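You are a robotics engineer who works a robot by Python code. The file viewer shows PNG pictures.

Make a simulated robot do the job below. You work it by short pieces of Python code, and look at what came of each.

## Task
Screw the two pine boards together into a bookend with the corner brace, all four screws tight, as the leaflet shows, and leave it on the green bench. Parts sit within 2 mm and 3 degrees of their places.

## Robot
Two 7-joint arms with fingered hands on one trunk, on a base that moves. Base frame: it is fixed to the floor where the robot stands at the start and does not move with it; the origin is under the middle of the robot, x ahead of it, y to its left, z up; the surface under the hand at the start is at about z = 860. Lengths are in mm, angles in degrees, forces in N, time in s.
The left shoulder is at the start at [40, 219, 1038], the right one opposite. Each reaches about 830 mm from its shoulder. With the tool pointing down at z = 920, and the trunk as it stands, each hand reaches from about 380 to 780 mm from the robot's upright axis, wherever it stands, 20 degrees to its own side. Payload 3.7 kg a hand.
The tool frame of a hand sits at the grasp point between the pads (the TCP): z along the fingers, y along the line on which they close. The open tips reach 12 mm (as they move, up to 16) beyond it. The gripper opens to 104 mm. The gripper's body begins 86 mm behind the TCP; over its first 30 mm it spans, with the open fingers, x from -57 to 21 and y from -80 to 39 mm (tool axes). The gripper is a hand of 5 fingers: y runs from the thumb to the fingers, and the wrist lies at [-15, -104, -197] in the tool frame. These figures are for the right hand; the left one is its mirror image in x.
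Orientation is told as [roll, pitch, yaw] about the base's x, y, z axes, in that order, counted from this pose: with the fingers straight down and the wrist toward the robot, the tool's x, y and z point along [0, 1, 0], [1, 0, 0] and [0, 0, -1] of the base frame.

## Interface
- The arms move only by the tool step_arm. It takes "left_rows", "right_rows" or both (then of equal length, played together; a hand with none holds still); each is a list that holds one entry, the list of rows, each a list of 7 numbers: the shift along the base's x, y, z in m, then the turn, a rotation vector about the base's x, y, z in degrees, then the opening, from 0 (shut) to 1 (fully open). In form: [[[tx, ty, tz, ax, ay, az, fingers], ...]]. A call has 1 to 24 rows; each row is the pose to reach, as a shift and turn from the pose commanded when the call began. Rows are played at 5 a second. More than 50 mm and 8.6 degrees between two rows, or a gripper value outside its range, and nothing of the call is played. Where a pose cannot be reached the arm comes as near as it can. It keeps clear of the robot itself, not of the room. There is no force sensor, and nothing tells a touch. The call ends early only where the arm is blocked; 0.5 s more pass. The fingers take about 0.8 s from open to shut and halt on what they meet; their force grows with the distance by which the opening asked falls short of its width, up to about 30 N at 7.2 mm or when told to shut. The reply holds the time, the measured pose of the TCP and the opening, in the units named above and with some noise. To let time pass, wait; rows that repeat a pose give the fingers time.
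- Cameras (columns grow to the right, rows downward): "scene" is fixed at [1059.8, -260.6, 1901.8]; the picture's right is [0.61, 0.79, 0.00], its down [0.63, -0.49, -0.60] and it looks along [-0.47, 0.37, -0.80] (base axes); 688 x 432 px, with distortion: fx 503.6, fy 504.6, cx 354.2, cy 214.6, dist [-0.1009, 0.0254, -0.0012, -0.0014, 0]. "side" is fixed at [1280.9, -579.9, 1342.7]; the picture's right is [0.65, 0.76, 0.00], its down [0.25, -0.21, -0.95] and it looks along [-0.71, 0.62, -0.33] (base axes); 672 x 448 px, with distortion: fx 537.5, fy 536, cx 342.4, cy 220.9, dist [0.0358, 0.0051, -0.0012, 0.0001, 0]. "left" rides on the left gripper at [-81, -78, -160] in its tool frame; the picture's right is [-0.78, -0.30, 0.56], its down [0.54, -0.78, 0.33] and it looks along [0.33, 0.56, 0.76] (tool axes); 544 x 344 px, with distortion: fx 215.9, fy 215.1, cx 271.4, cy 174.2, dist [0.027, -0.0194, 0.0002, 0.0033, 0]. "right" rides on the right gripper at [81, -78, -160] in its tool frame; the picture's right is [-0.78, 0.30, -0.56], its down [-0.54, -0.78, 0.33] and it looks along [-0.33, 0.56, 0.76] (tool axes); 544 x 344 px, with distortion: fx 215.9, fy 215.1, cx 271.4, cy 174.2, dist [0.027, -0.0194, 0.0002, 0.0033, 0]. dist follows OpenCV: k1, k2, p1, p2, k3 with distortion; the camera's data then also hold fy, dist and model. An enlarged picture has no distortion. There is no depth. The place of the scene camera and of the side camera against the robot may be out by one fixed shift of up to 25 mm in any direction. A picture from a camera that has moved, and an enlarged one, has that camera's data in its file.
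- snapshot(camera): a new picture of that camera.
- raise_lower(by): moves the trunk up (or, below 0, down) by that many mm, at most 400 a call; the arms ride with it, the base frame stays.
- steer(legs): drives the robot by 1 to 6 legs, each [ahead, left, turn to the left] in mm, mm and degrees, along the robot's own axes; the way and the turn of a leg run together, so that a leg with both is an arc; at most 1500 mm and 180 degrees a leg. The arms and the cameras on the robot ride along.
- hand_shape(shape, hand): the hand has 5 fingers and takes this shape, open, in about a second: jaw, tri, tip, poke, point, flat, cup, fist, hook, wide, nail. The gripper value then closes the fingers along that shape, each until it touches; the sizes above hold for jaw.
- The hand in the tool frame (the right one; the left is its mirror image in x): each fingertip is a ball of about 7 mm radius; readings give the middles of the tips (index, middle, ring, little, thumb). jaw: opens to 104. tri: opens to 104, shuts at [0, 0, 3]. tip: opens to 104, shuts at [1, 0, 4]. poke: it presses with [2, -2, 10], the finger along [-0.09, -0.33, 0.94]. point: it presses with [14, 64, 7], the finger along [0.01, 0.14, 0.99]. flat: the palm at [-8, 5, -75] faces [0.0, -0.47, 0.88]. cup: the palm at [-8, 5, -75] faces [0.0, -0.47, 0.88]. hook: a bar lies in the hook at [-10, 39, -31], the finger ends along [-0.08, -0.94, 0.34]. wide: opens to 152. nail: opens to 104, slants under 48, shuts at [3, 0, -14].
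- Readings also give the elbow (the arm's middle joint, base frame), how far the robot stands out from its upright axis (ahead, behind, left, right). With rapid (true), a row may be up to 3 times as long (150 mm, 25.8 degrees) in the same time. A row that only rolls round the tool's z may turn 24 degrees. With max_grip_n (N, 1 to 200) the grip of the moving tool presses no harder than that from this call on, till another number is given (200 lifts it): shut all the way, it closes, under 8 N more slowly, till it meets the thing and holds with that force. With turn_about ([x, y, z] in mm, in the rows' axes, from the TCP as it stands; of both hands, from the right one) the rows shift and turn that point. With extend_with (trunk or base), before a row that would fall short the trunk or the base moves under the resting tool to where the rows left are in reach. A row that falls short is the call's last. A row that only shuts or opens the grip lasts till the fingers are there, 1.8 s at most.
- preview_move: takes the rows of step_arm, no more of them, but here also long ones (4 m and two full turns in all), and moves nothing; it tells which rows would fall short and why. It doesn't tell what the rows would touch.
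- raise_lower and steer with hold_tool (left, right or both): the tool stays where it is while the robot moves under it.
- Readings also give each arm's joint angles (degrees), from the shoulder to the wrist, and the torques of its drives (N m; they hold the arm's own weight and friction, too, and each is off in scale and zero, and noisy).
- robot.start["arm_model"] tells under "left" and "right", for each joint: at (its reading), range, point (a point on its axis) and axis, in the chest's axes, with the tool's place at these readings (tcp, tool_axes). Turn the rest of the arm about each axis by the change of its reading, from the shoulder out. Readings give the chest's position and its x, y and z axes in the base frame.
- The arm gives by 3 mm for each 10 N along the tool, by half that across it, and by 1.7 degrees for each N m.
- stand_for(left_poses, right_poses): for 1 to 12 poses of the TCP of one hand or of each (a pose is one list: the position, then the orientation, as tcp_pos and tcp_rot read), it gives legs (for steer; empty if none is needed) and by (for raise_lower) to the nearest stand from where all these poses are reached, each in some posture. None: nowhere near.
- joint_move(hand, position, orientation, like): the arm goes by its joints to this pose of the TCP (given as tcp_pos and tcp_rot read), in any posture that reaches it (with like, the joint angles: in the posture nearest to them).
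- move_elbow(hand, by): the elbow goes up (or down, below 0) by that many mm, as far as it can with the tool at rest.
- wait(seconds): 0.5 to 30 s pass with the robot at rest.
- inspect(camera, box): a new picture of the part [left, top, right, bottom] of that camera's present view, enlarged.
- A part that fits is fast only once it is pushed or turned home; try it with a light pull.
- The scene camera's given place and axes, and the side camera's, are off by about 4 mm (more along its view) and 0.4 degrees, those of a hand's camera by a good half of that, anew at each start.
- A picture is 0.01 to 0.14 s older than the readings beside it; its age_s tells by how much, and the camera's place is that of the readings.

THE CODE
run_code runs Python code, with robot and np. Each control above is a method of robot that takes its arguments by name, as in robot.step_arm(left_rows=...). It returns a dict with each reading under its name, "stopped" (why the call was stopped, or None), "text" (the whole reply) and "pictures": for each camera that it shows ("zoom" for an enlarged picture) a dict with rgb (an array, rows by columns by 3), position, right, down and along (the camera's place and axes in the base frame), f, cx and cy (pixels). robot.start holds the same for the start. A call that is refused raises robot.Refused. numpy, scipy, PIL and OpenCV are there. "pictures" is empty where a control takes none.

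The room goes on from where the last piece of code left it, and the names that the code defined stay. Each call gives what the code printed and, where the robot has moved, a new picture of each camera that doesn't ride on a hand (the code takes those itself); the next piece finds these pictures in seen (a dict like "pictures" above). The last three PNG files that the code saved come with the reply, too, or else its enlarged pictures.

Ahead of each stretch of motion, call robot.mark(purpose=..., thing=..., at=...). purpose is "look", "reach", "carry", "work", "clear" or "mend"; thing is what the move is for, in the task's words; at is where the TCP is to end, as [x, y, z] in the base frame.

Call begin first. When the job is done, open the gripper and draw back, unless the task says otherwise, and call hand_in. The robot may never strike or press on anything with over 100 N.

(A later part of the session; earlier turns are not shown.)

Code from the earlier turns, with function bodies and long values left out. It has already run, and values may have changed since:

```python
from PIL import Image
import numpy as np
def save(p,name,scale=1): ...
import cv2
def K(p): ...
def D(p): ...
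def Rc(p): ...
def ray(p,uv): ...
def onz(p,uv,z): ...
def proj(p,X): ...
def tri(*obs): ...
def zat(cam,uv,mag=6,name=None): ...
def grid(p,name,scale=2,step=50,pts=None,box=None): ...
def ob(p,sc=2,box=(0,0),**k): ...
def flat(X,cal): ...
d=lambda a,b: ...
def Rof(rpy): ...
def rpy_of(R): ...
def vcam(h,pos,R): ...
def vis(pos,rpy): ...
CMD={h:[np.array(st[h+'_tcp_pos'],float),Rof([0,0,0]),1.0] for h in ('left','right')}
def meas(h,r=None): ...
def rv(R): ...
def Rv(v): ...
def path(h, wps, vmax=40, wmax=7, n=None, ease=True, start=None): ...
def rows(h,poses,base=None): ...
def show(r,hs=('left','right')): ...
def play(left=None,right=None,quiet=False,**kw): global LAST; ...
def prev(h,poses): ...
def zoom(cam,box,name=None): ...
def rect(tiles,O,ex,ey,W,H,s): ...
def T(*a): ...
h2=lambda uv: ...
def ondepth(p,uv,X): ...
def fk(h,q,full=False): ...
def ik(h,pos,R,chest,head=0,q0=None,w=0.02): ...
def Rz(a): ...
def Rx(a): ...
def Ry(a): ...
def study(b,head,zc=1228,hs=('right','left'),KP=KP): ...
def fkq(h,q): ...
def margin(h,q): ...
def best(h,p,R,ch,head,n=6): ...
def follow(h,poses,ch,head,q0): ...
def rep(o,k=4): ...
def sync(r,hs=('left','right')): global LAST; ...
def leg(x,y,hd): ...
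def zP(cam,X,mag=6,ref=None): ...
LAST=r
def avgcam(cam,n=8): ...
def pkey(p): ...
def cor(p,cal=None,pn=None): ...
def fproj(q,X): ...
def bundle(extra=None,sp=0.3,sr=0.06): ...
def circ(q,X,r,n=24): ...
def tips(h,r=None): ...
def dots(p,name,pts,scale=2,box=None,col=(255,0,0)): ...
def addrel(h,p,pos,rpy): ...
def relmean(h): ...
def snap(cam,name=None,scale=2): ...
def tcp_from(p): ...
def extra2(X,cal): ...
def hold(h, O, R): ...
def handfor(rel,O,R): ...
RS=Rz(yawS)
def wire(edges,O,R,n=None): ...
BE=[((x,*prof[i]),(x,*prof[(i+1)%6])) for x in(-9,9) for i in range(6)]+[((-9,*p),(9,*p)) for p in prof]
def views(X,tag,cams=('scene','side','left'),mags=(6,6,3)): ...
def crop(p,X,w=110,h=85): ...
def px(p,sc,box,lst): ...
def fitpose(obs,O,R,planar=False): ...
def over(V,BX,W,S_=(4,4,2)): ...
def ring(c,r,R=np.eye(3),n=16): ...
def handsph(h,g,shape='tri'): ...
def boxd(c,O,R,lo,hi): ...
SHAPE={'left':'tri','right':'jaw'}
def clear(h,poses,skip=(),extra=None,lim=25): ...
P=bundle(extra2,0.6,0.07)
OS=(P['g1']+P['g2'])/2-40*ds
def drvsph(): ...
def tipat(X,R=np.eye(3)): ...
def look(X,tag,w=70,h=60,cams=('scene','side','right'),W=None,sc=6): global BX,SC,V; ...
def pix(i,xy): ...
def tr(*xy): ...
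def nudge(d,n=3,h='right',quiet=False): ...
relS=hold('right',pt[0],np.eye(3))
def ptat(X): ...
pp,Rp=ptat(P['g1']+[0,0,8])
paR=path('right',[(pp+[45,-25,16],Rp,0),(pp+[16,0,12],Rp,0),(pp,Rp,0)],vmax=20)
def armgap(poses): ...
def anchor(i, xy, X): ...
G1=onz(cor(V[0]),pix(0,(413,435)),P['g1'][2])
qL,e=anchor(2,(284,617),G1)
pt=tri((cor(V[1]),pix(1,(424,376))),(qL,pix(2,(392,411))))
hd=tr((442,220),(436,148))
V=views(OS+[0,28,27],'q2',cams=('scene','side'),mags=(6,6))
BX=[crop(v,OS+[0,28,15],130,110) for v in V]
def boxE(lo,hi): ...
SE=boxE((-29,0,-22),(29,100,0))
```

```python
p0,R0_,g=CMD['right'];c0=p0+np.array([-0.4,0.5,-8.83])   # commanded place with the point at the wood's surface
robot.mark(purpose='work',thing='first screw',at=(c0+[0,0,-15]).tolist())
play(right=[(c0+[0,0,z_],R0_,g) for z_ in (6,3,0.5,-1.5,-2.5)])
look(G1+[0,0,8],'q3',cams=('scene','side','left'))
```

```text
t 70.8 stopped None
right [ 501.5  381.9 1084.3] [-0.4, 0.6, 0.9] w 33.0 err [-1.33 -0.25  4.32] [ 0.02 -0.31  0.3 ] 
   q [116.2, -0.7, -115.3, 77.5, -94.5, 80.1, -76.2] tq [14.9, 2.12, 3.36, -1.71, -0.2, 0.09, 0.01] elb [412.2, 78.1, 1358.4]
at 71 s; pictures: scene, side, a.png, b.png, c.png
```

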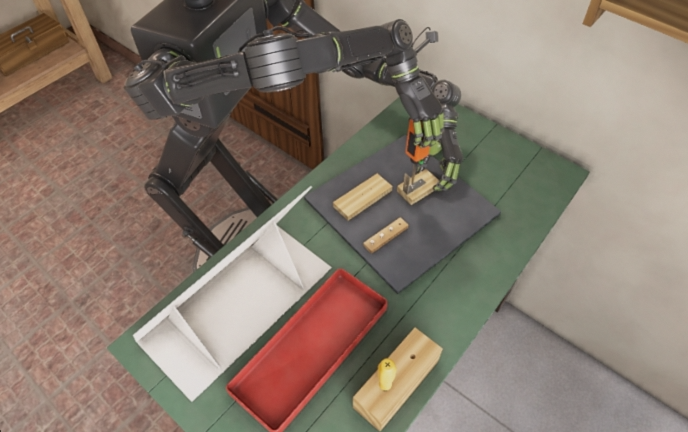

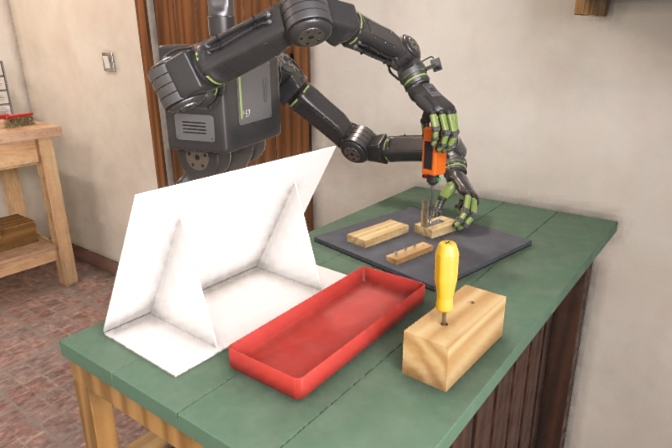

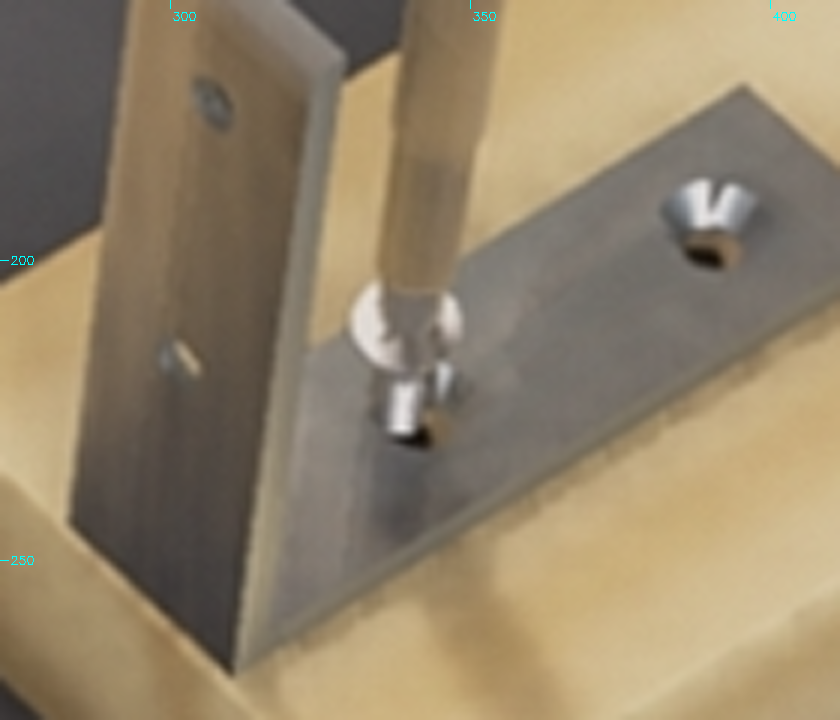

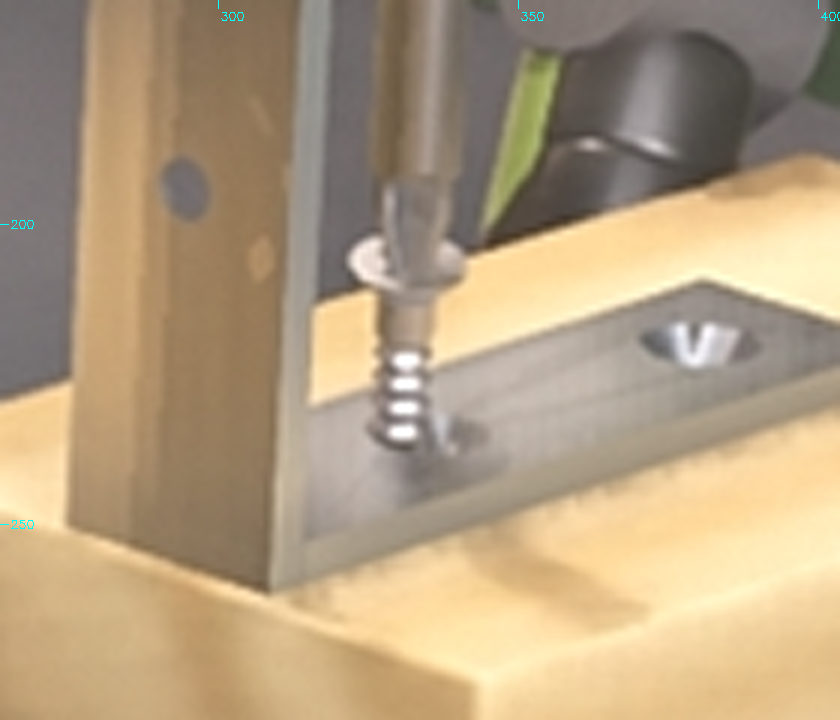

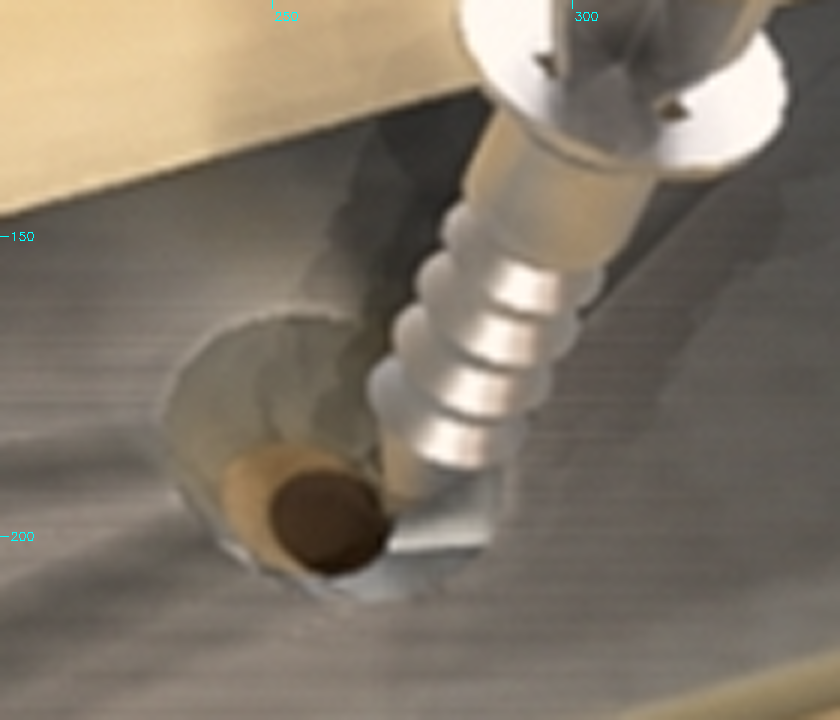

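```python
qL,e=anchor(2,(330,522),G1)
pt=tri((cor(V[1]),pix(1,(398,488))),(qL,pix(2,(405,503))));hd=tr((406,323),(407,262));print(pt[0]-G1,pt[1],hd[0]-G1)
p0,R0_,g=CMD['right']
robot.mark(purpose='mend',thing='first screw',at=(c0+[0,0,-15]).tolist())
c1=c0+np.array([0.4,1.7,0])
play(right=[(c0+[0,0,0.5],R0_,g),(c0+[0.1,0.5,3],R0_,g),(c1+[0,0,3.5],R0_,g),(c1+[0,0,3.5],R0_,g)])
def wait(t=0.5,hs=('right',)):
    global LAST
    LAST=robot.wait(seconds=t);show(LAST,hs)
wait(0.6)
look(G1+[0,0,8],'q4',cams=('scene','side','left'))
```

```text
[ 0.06 -2.13 -0.15] [0.1, 0.1] [ 1.46 -4.06 16.71]
t 72.0 stopped None
right [ 502.3  382.8 1087.3] [-0.4, 0.9, 1.0] w 33.0 err [-0.93 -1.05  1.32] [ 0.01 -0.01  0.4 ] 
   q [116.4, -0.7, -115.0, 77.1, -94.1, 80.3, -76.7] tq [18.7, 3.01, 4.76, -3.23, -1.08, 0.22, 0.01] elb [409.5, 81.0, 1358.6]
t 72.6 stopped None
right [ 502.5  382.8 1087.5] [-0.4, 0.9, 1.0] w 33.0 err [-0.73 -1.05  1.52] [ 0.01 -0.01  0.4 ] 
   q [116.4, -0.7, -115.0, 77.1, -94.1, 80.3, -76.7] tq [18.4, 2.8, 4.84, -3.54, -1.04, 0.31, -0.03] elb [409.6, 80.7, 1358.2]
at 73 s; pictures: scene, side, a.png, b.png, c.png
```

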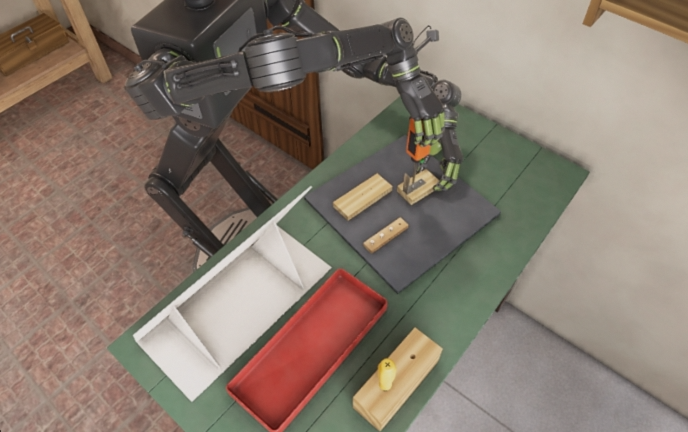

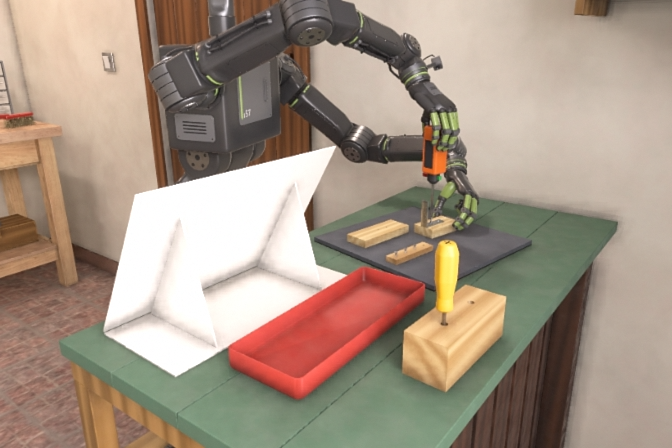

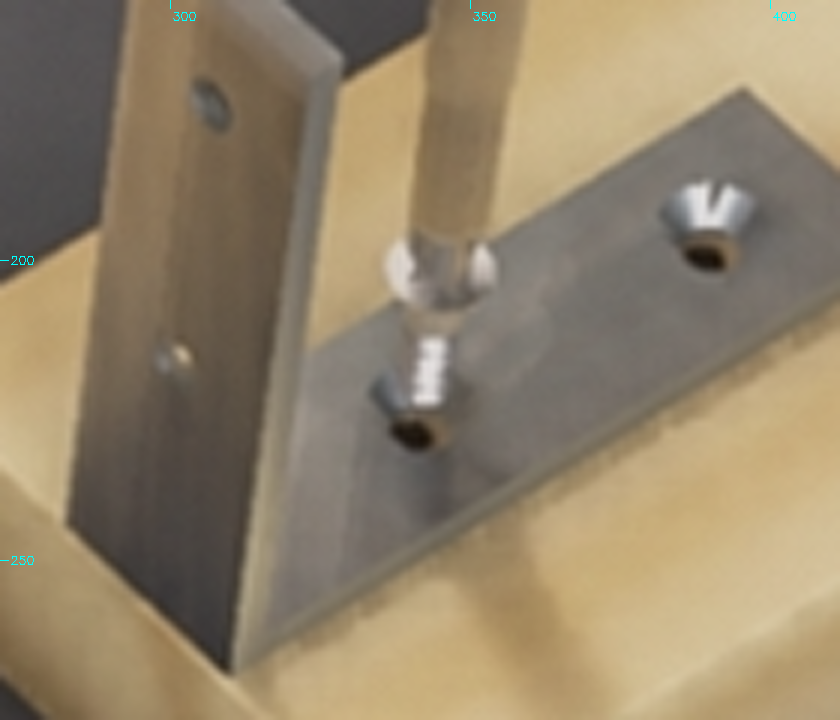

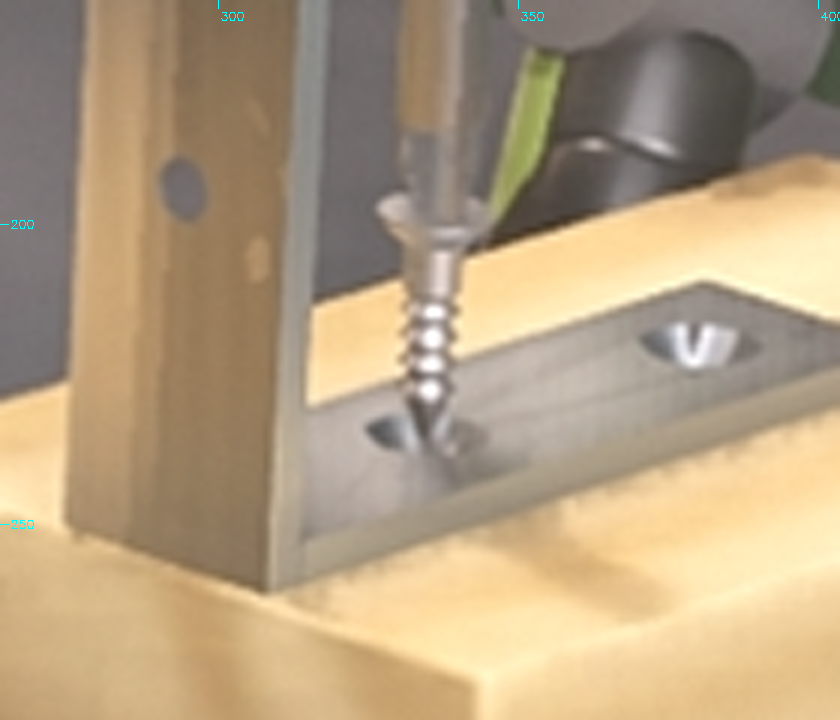

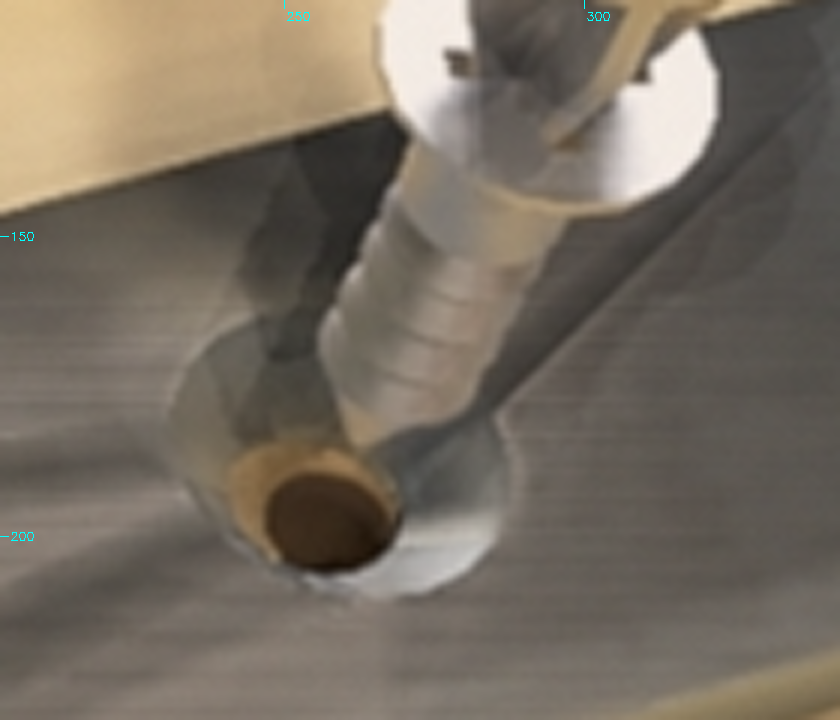

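```python
qL,e=anchor(2,(333,523),G1)
pt=tri((cor(V[1]),pix(1,(425,440))),(qL,pix(2,(365,447))));hd=tr((441,268),(437,212));print(pt[0]-G1,pt[1],hd[0]-G1)
p0,R0_,g=CMD['right'];c0=p0-(pt[0]-G1)
robot.mark(purpose='work',thing='first screw',at=(c0+[0,0,-15]).tolist())
play(right=[(c0+[0,0,z_],R0_,g) for z_ in (2,0.5,-1,-2)])
look(G1+[0,0,8],'q5',cams=('scene','side','left'))
```

```text
[ 0.49 -0.15  2.93] [0.1, 0.1] [ 0.58 -0.2  19.16]
t 73.6 stopped None
right [ 500.7  385.6 1083.7] [-0.4, 0.9, 1.0] w 32.6 err [-2.04  1.6   2.65] [ 0.01 -0.01  0.4 ] 
   q [116.0, -0.9, -115.2, 77.0, -94.4, 80.1, -76.3] tq [18.26, 2.41, 4.7, -3.57, -1.1, 0.23, 0.01] elb [411.3, 83.0, 1353.4]
at 74 s; pictures: scene, side, a.png, b.png, c.png
```

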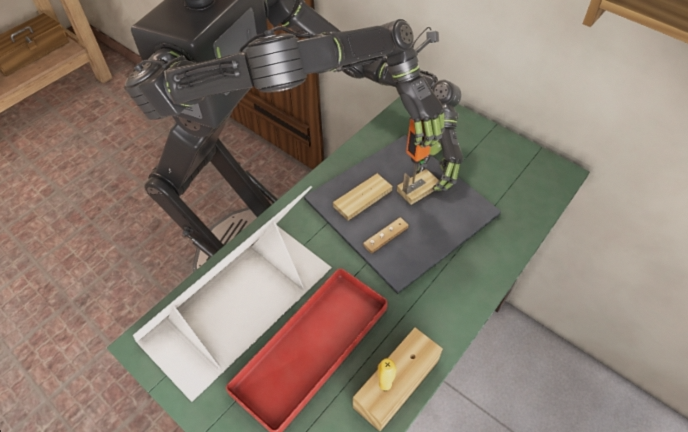

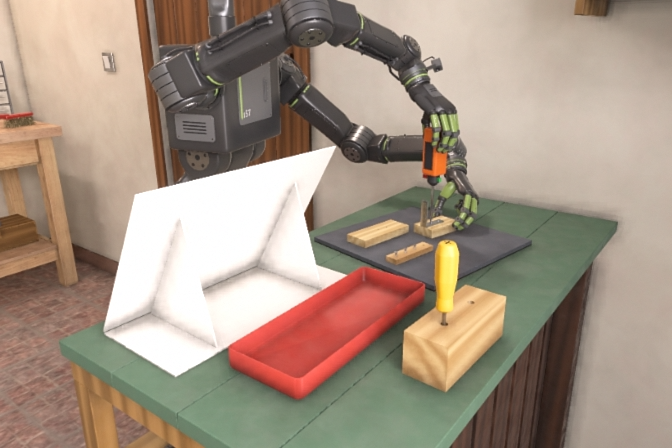

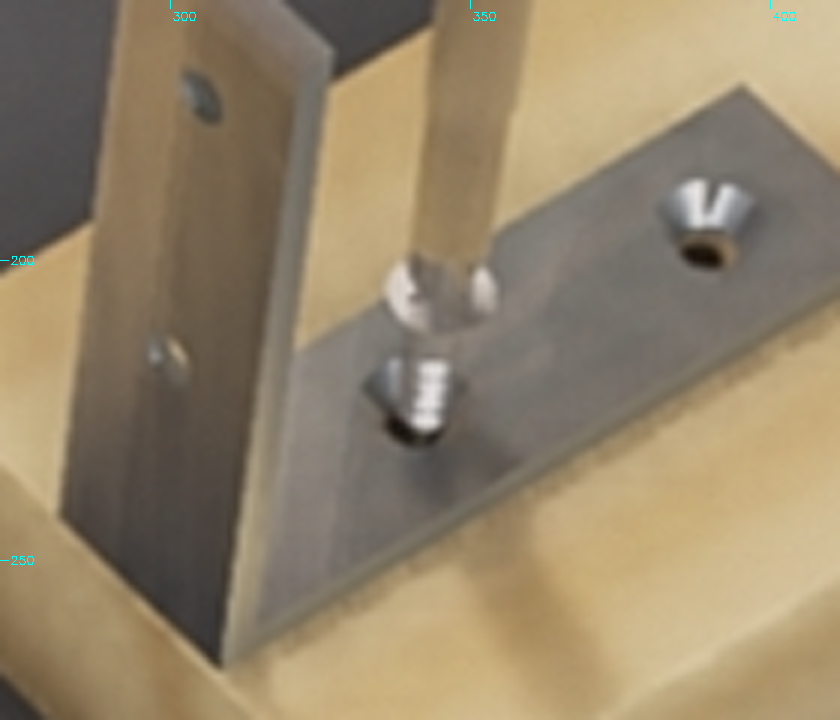

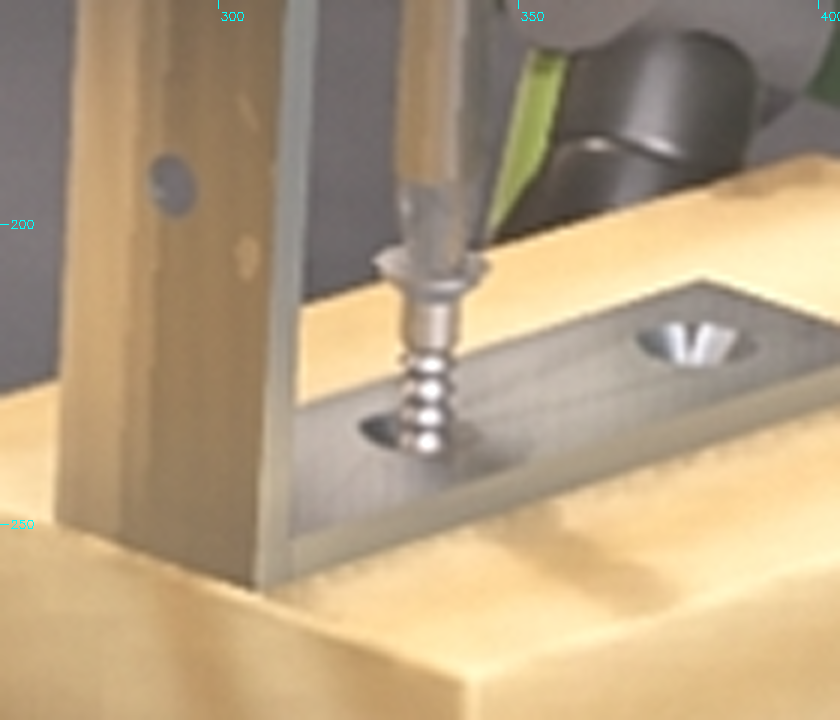

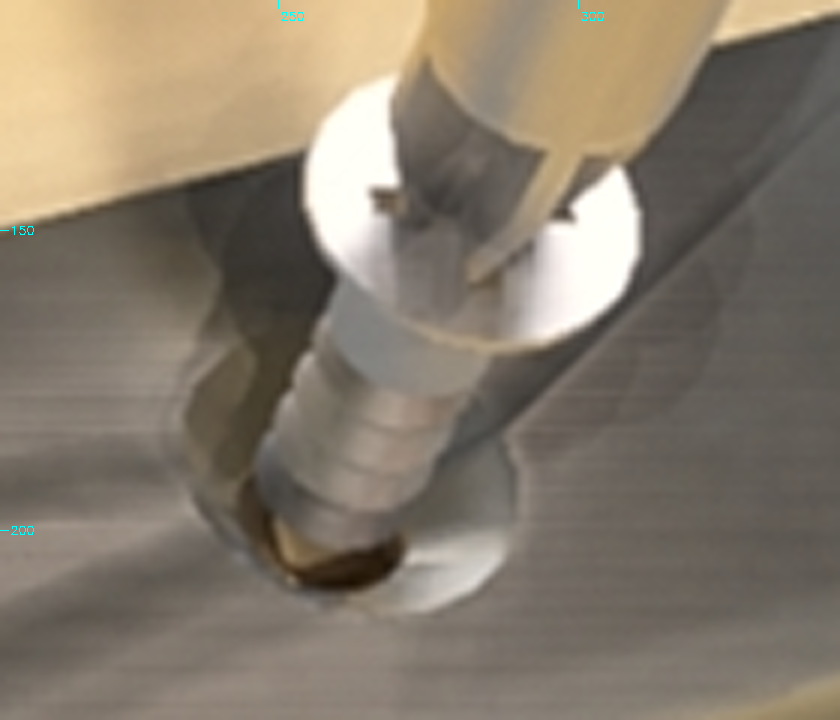

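```python
qL,e=anchor(2,(338,540),G1)
hd=tr((441,294),(432,266));print(hd[0]-G1,hd[1])
play(right=[(c0+[0,-0.2,z_],R0_,g) for z_ in (-3,-4,-5,-6,-6,-6,-6)])
look(G1+[0,0,8],'q6',cams=('scene','side','left'))
```

```text
[-0.22  0.85 14.87] [0.1, 0.1]
t 75.1 stopped None
right [ 500.8  384.  1081.5] [-0.4, 0.8, 1.0] w 32.5 err [-1.94  0.2   4.45] [ 0.02 -0.11  0.4 ] 
   q [115.8, -1.0, -115.3, 77.1, -94.6, 80.0, -76.0] tq [15.31, 1.55, 3.64, -2.3, -0.39, 0.24, -0.08] elb [410.2, 84.1, 1354.7]
at 75 s; pictures: scene, side, a.png, b.png, c.png
```

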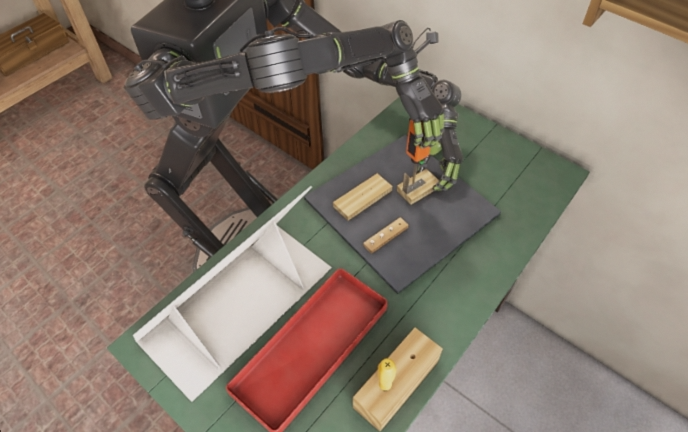

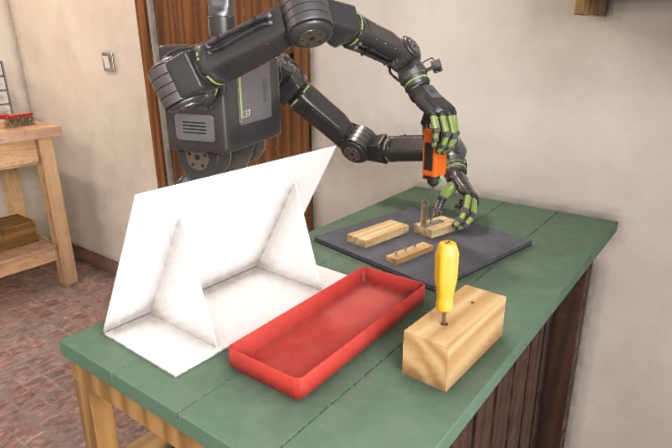

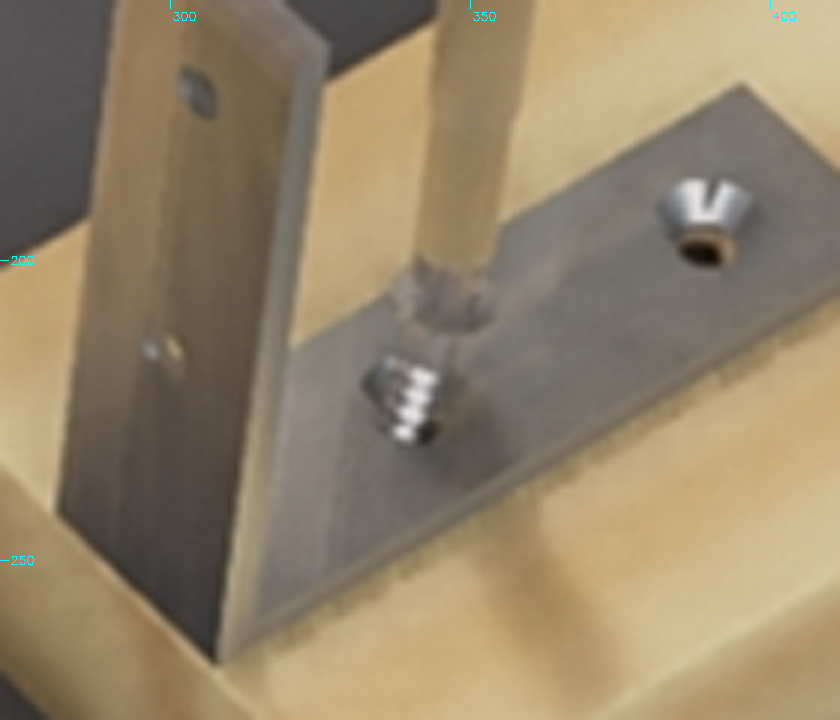

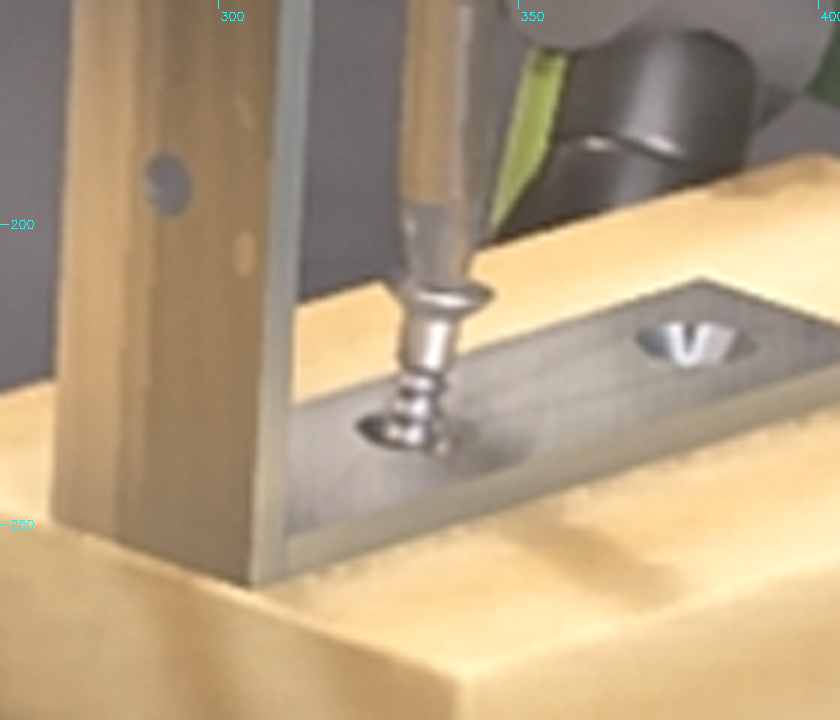

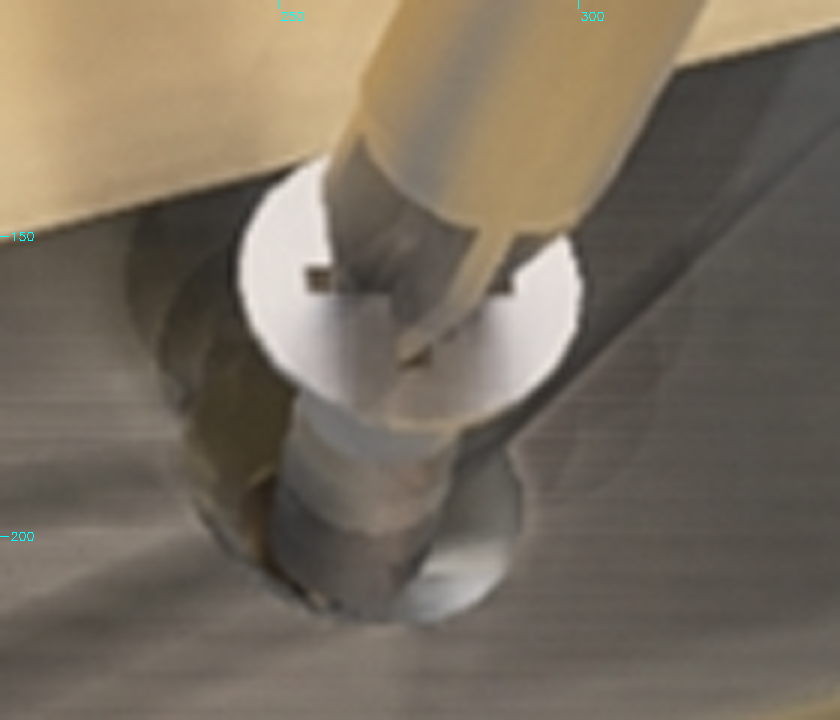

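```python
hd=tri((cor(V[1]),pix(1,(438,288))),(cor(V[0]),pix(0,(443,297))));print('head',hd,hd[0]-G1)
qL,e=anchor(2,(345,555),G1);print(e)
print('head L',tri((cor(V[1]),pix(1,(438,288))),(cor(V[2]),pix(2,(410,285)))))
print('brace hole',tr((410,391),(416,430)),'hole2',tr((706,212),(698,343)))
print('heel',tr((217,666),(251,586)))
V1,BX1=V,BX
Vd=views(G1+[0,0,75],'q7',cams=('scene','side'),mags=(6,5))
for v,f in zip(Vd,('a.png','b.png')): grid(v,f)
print(LAST['right_fingertips'],LAST['left_tcp_pos'],LAST['left_fingertips'])
```

```text
head (array([500.85, 377.71, 907.07]), [0.1, 0.1]) [-0.95  2.2  12.83]
[1.81 3.33]
head L (array([501.38, 377.47, 907.25]), [0.2, 0.2])
brace hole (array([500.47, 376.39, 897.18]), [0.3, 0.3]) hole2 (array([500.97, 405.01, 896.99]), [0.4, 0.4])
heel (array([509.6 , 349.59, 894.83]), [0.0, 0.0])
[[6.4, 27.8, 4.2], [-11.5, 26.7, 4.3], [-28.5, 26.2, 0.5], [-43.1, 23.8, -12.3], [1.4, -22.8, 2.7]] [502.6, 434.2, 888.7] [[-9.4, 33.4, 3.8], [8.3, 34.7, 4.0], [24.3, -4.5, -66.0], [36.9, -6.4, -69.6], [0.3, -33.4, 3.1]]
at 75 s; pictures: a.png, b.png
```

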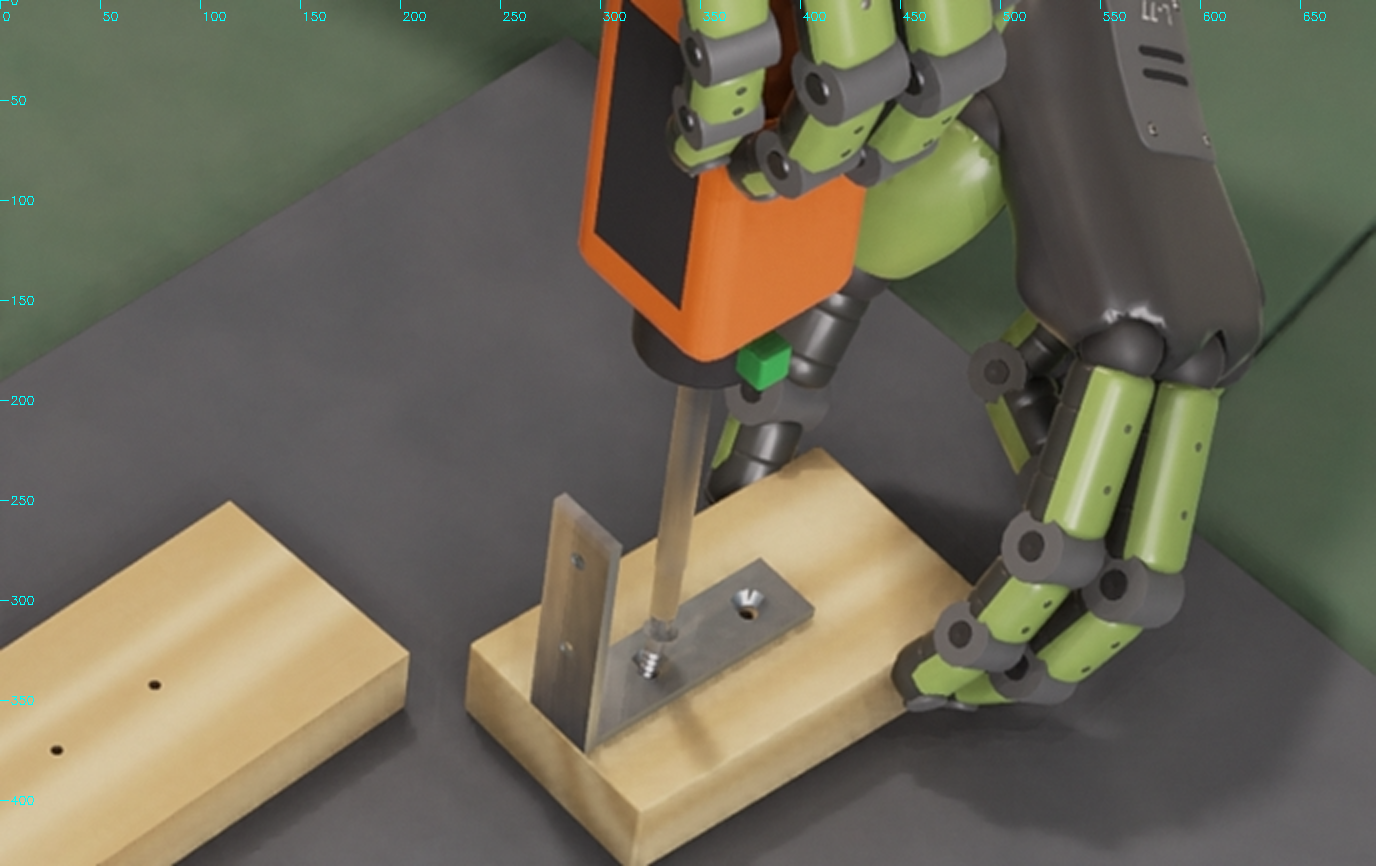

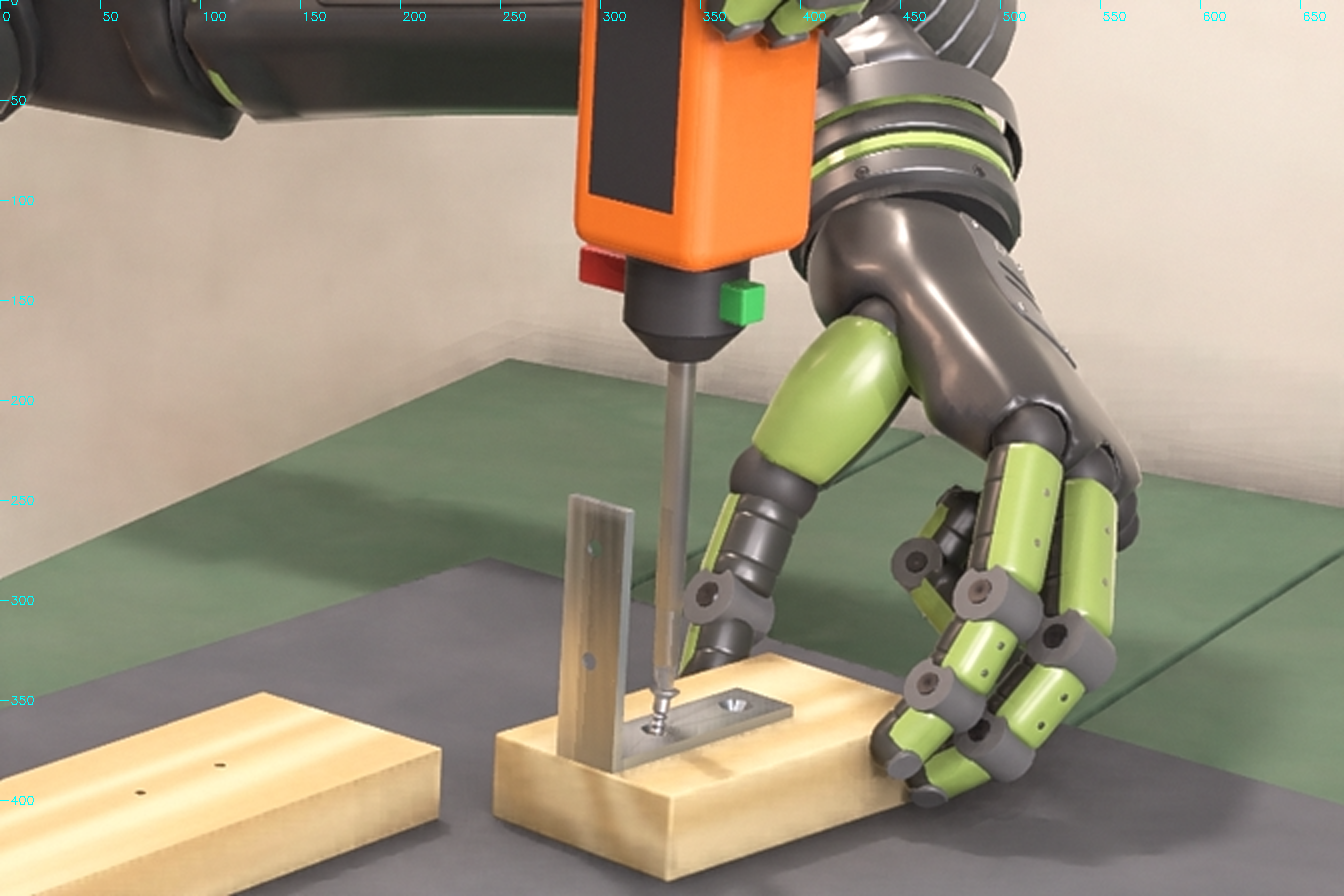

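```python
c1=c0+np.array([-0.3,-1.7,0])
play(right=[(c0+[0,-0.8,-4.5],R0_,g),(c1+[0,0,-4],R0_,g),(c1+[0,0,-5],R0_,g),(c1+[0,0,-6.5],R0_,g),(c1+[0,0,-8],R0_,g),(c1+[0,0,-8],R0_,g),(c1+[0,0,-8],R0_,g)])
look(G1+[0,0,8],'q8',cams=('scene','side','left'))
```

```text
t 76.8 stopped None
right [ 502.1  383.3 1079.8] [-0.3, 0.6, 0.9] w 32.0 err [-0.34  1.    4.75] [ 0.12 -0.3   0.3 ] 
   q [115.8, -0.7, -115.4, 77.5, -94.9, 79.9, -75.9] tq [13.68, 1.75, 3.04, -1.5, -0.02, 0.16, 0.01] elb [412.3, 82.2, 1356.5]
at 78 s; pictures: scene, side, a.png, b.png, c.png
```

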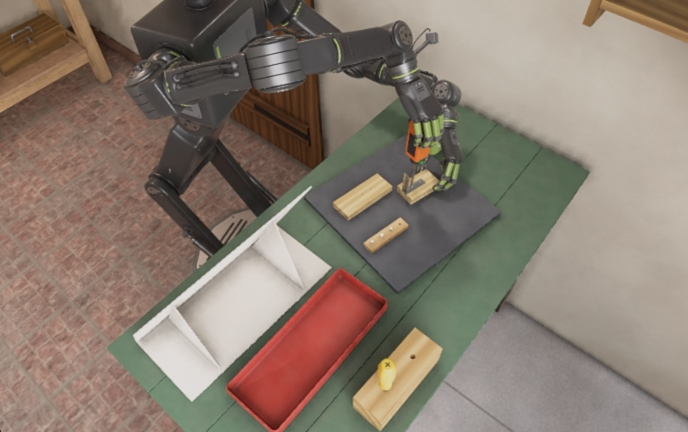

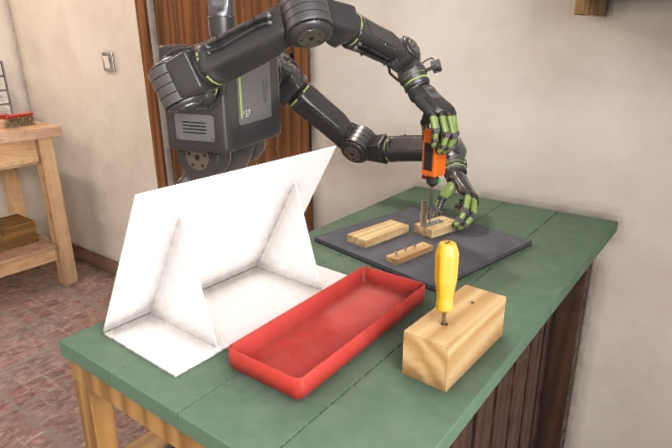

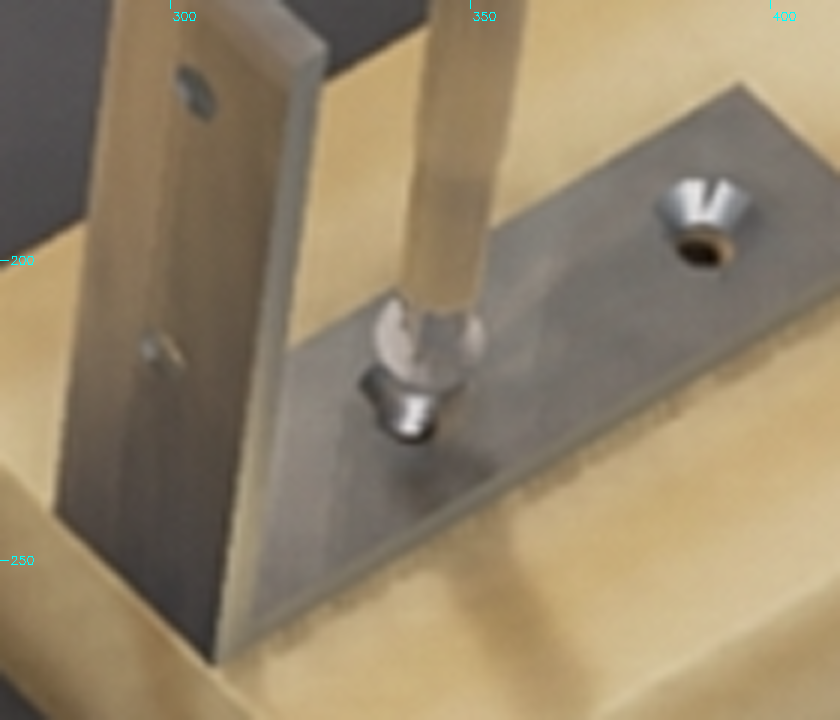

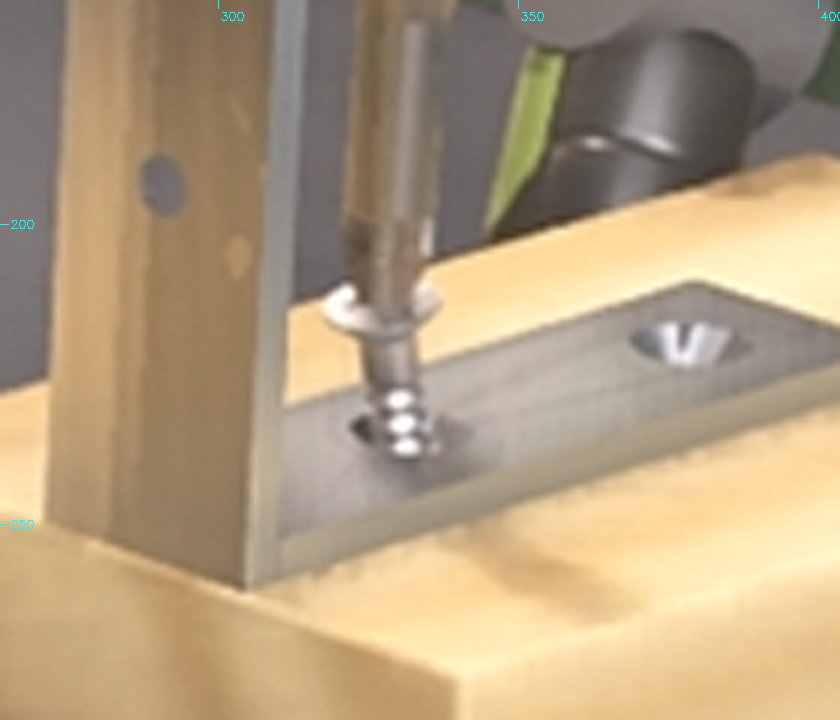

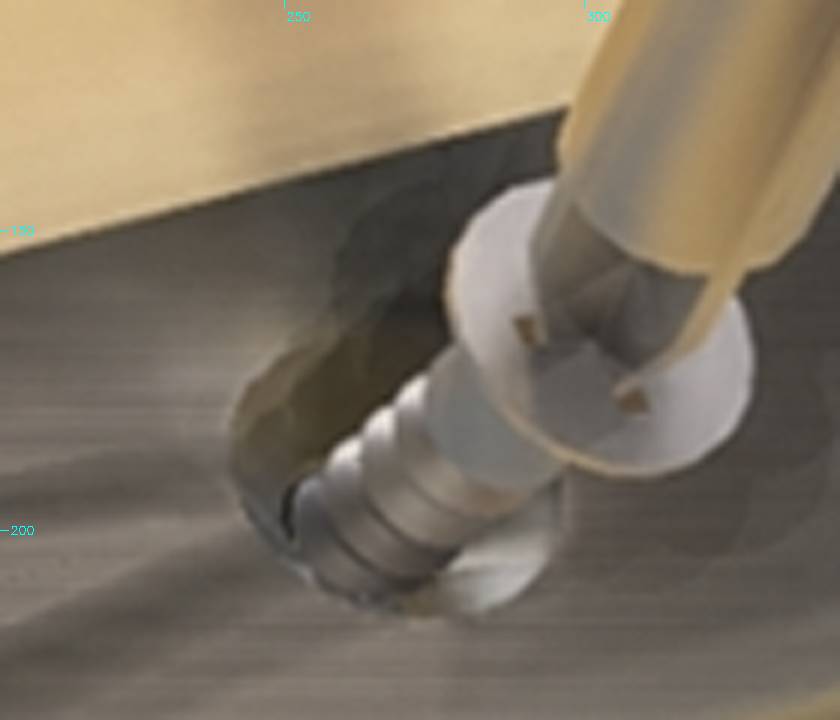

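```python
u_=proj(cor(snap('left')),G1+[0,0,8])[0];bx=[int(u_[0]-45),int(u_[1]-29),int(u_[0]+45),int(u_[1]+28)]
ser=[]
for i in range(10):
    r=robot.inspect(camera='left',box=bx);ser.append((r.get('taken'),r['text'],r['pictures']['zoom']))
r=play(right=[(c1+[0,0,-5.5],R0_,g),(c1+[0,0,-4.5],R0_,g)])
print([(a,b,c['age_s']) for a,b,c in ser])
ims=[cv2.resize(np.asarray(c['rgb'])[115:235,212:332],None,fx=2.5,fy=2.5,interpolation=cv2.INTER_CUBIC) for a,b,c in ser]
look(G1+[0,0,8],'q9',cams=('side','left'))
Image.fromarray(np.vstack([np.hstack(ims[:5]),np.hstack(ims[5:])])).save('c.png')
```

```text
t 83.6 stopped None
right [ 502.4  382.9 1081.3] [-0.4, 0.8, 1.0] w 32.4 err [-0.04  0.6   2.75] [ 0.02 -0.11  0.4 ] 
   q [115.9, -0.7, -115.2, 77.4, -94.5, 80.1, -76.1] tq [14.49, 2.25, 3.25, -1.77, -0.29, 0.2, 0.0] elb [412.3, 82.2, 1356.5]
[(None, '6.05 times; it has an f, cx and cy of its own', 0.016), (None, '6.05 times; it has an f, cx and cy of its own', 0.02), (None, '6.05 times; it has an f, cx and cy of its own', 0.038), (None, '6.05 times; it has an f, cx and cy of its own', 0.033), (None, '6.05 times; it has an f, cx and cy of its own', 0.014), (None, '6.05 times; it has an f, cx and cy of its own', 0.022), (None, '6.05 times; it has an f, cx and cy of its own', 0.017), (None, '6.05 times; it has an f, cx and cy of its own', 0.044), (None, '6.05 times; it has an f, cx and cy of its own', 0.029), (None, '6.05 times; it has an f, cx and cy of its own', 0.023)]
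at 85 s; pictures: scene, side, a.png, b.png, c.png
```

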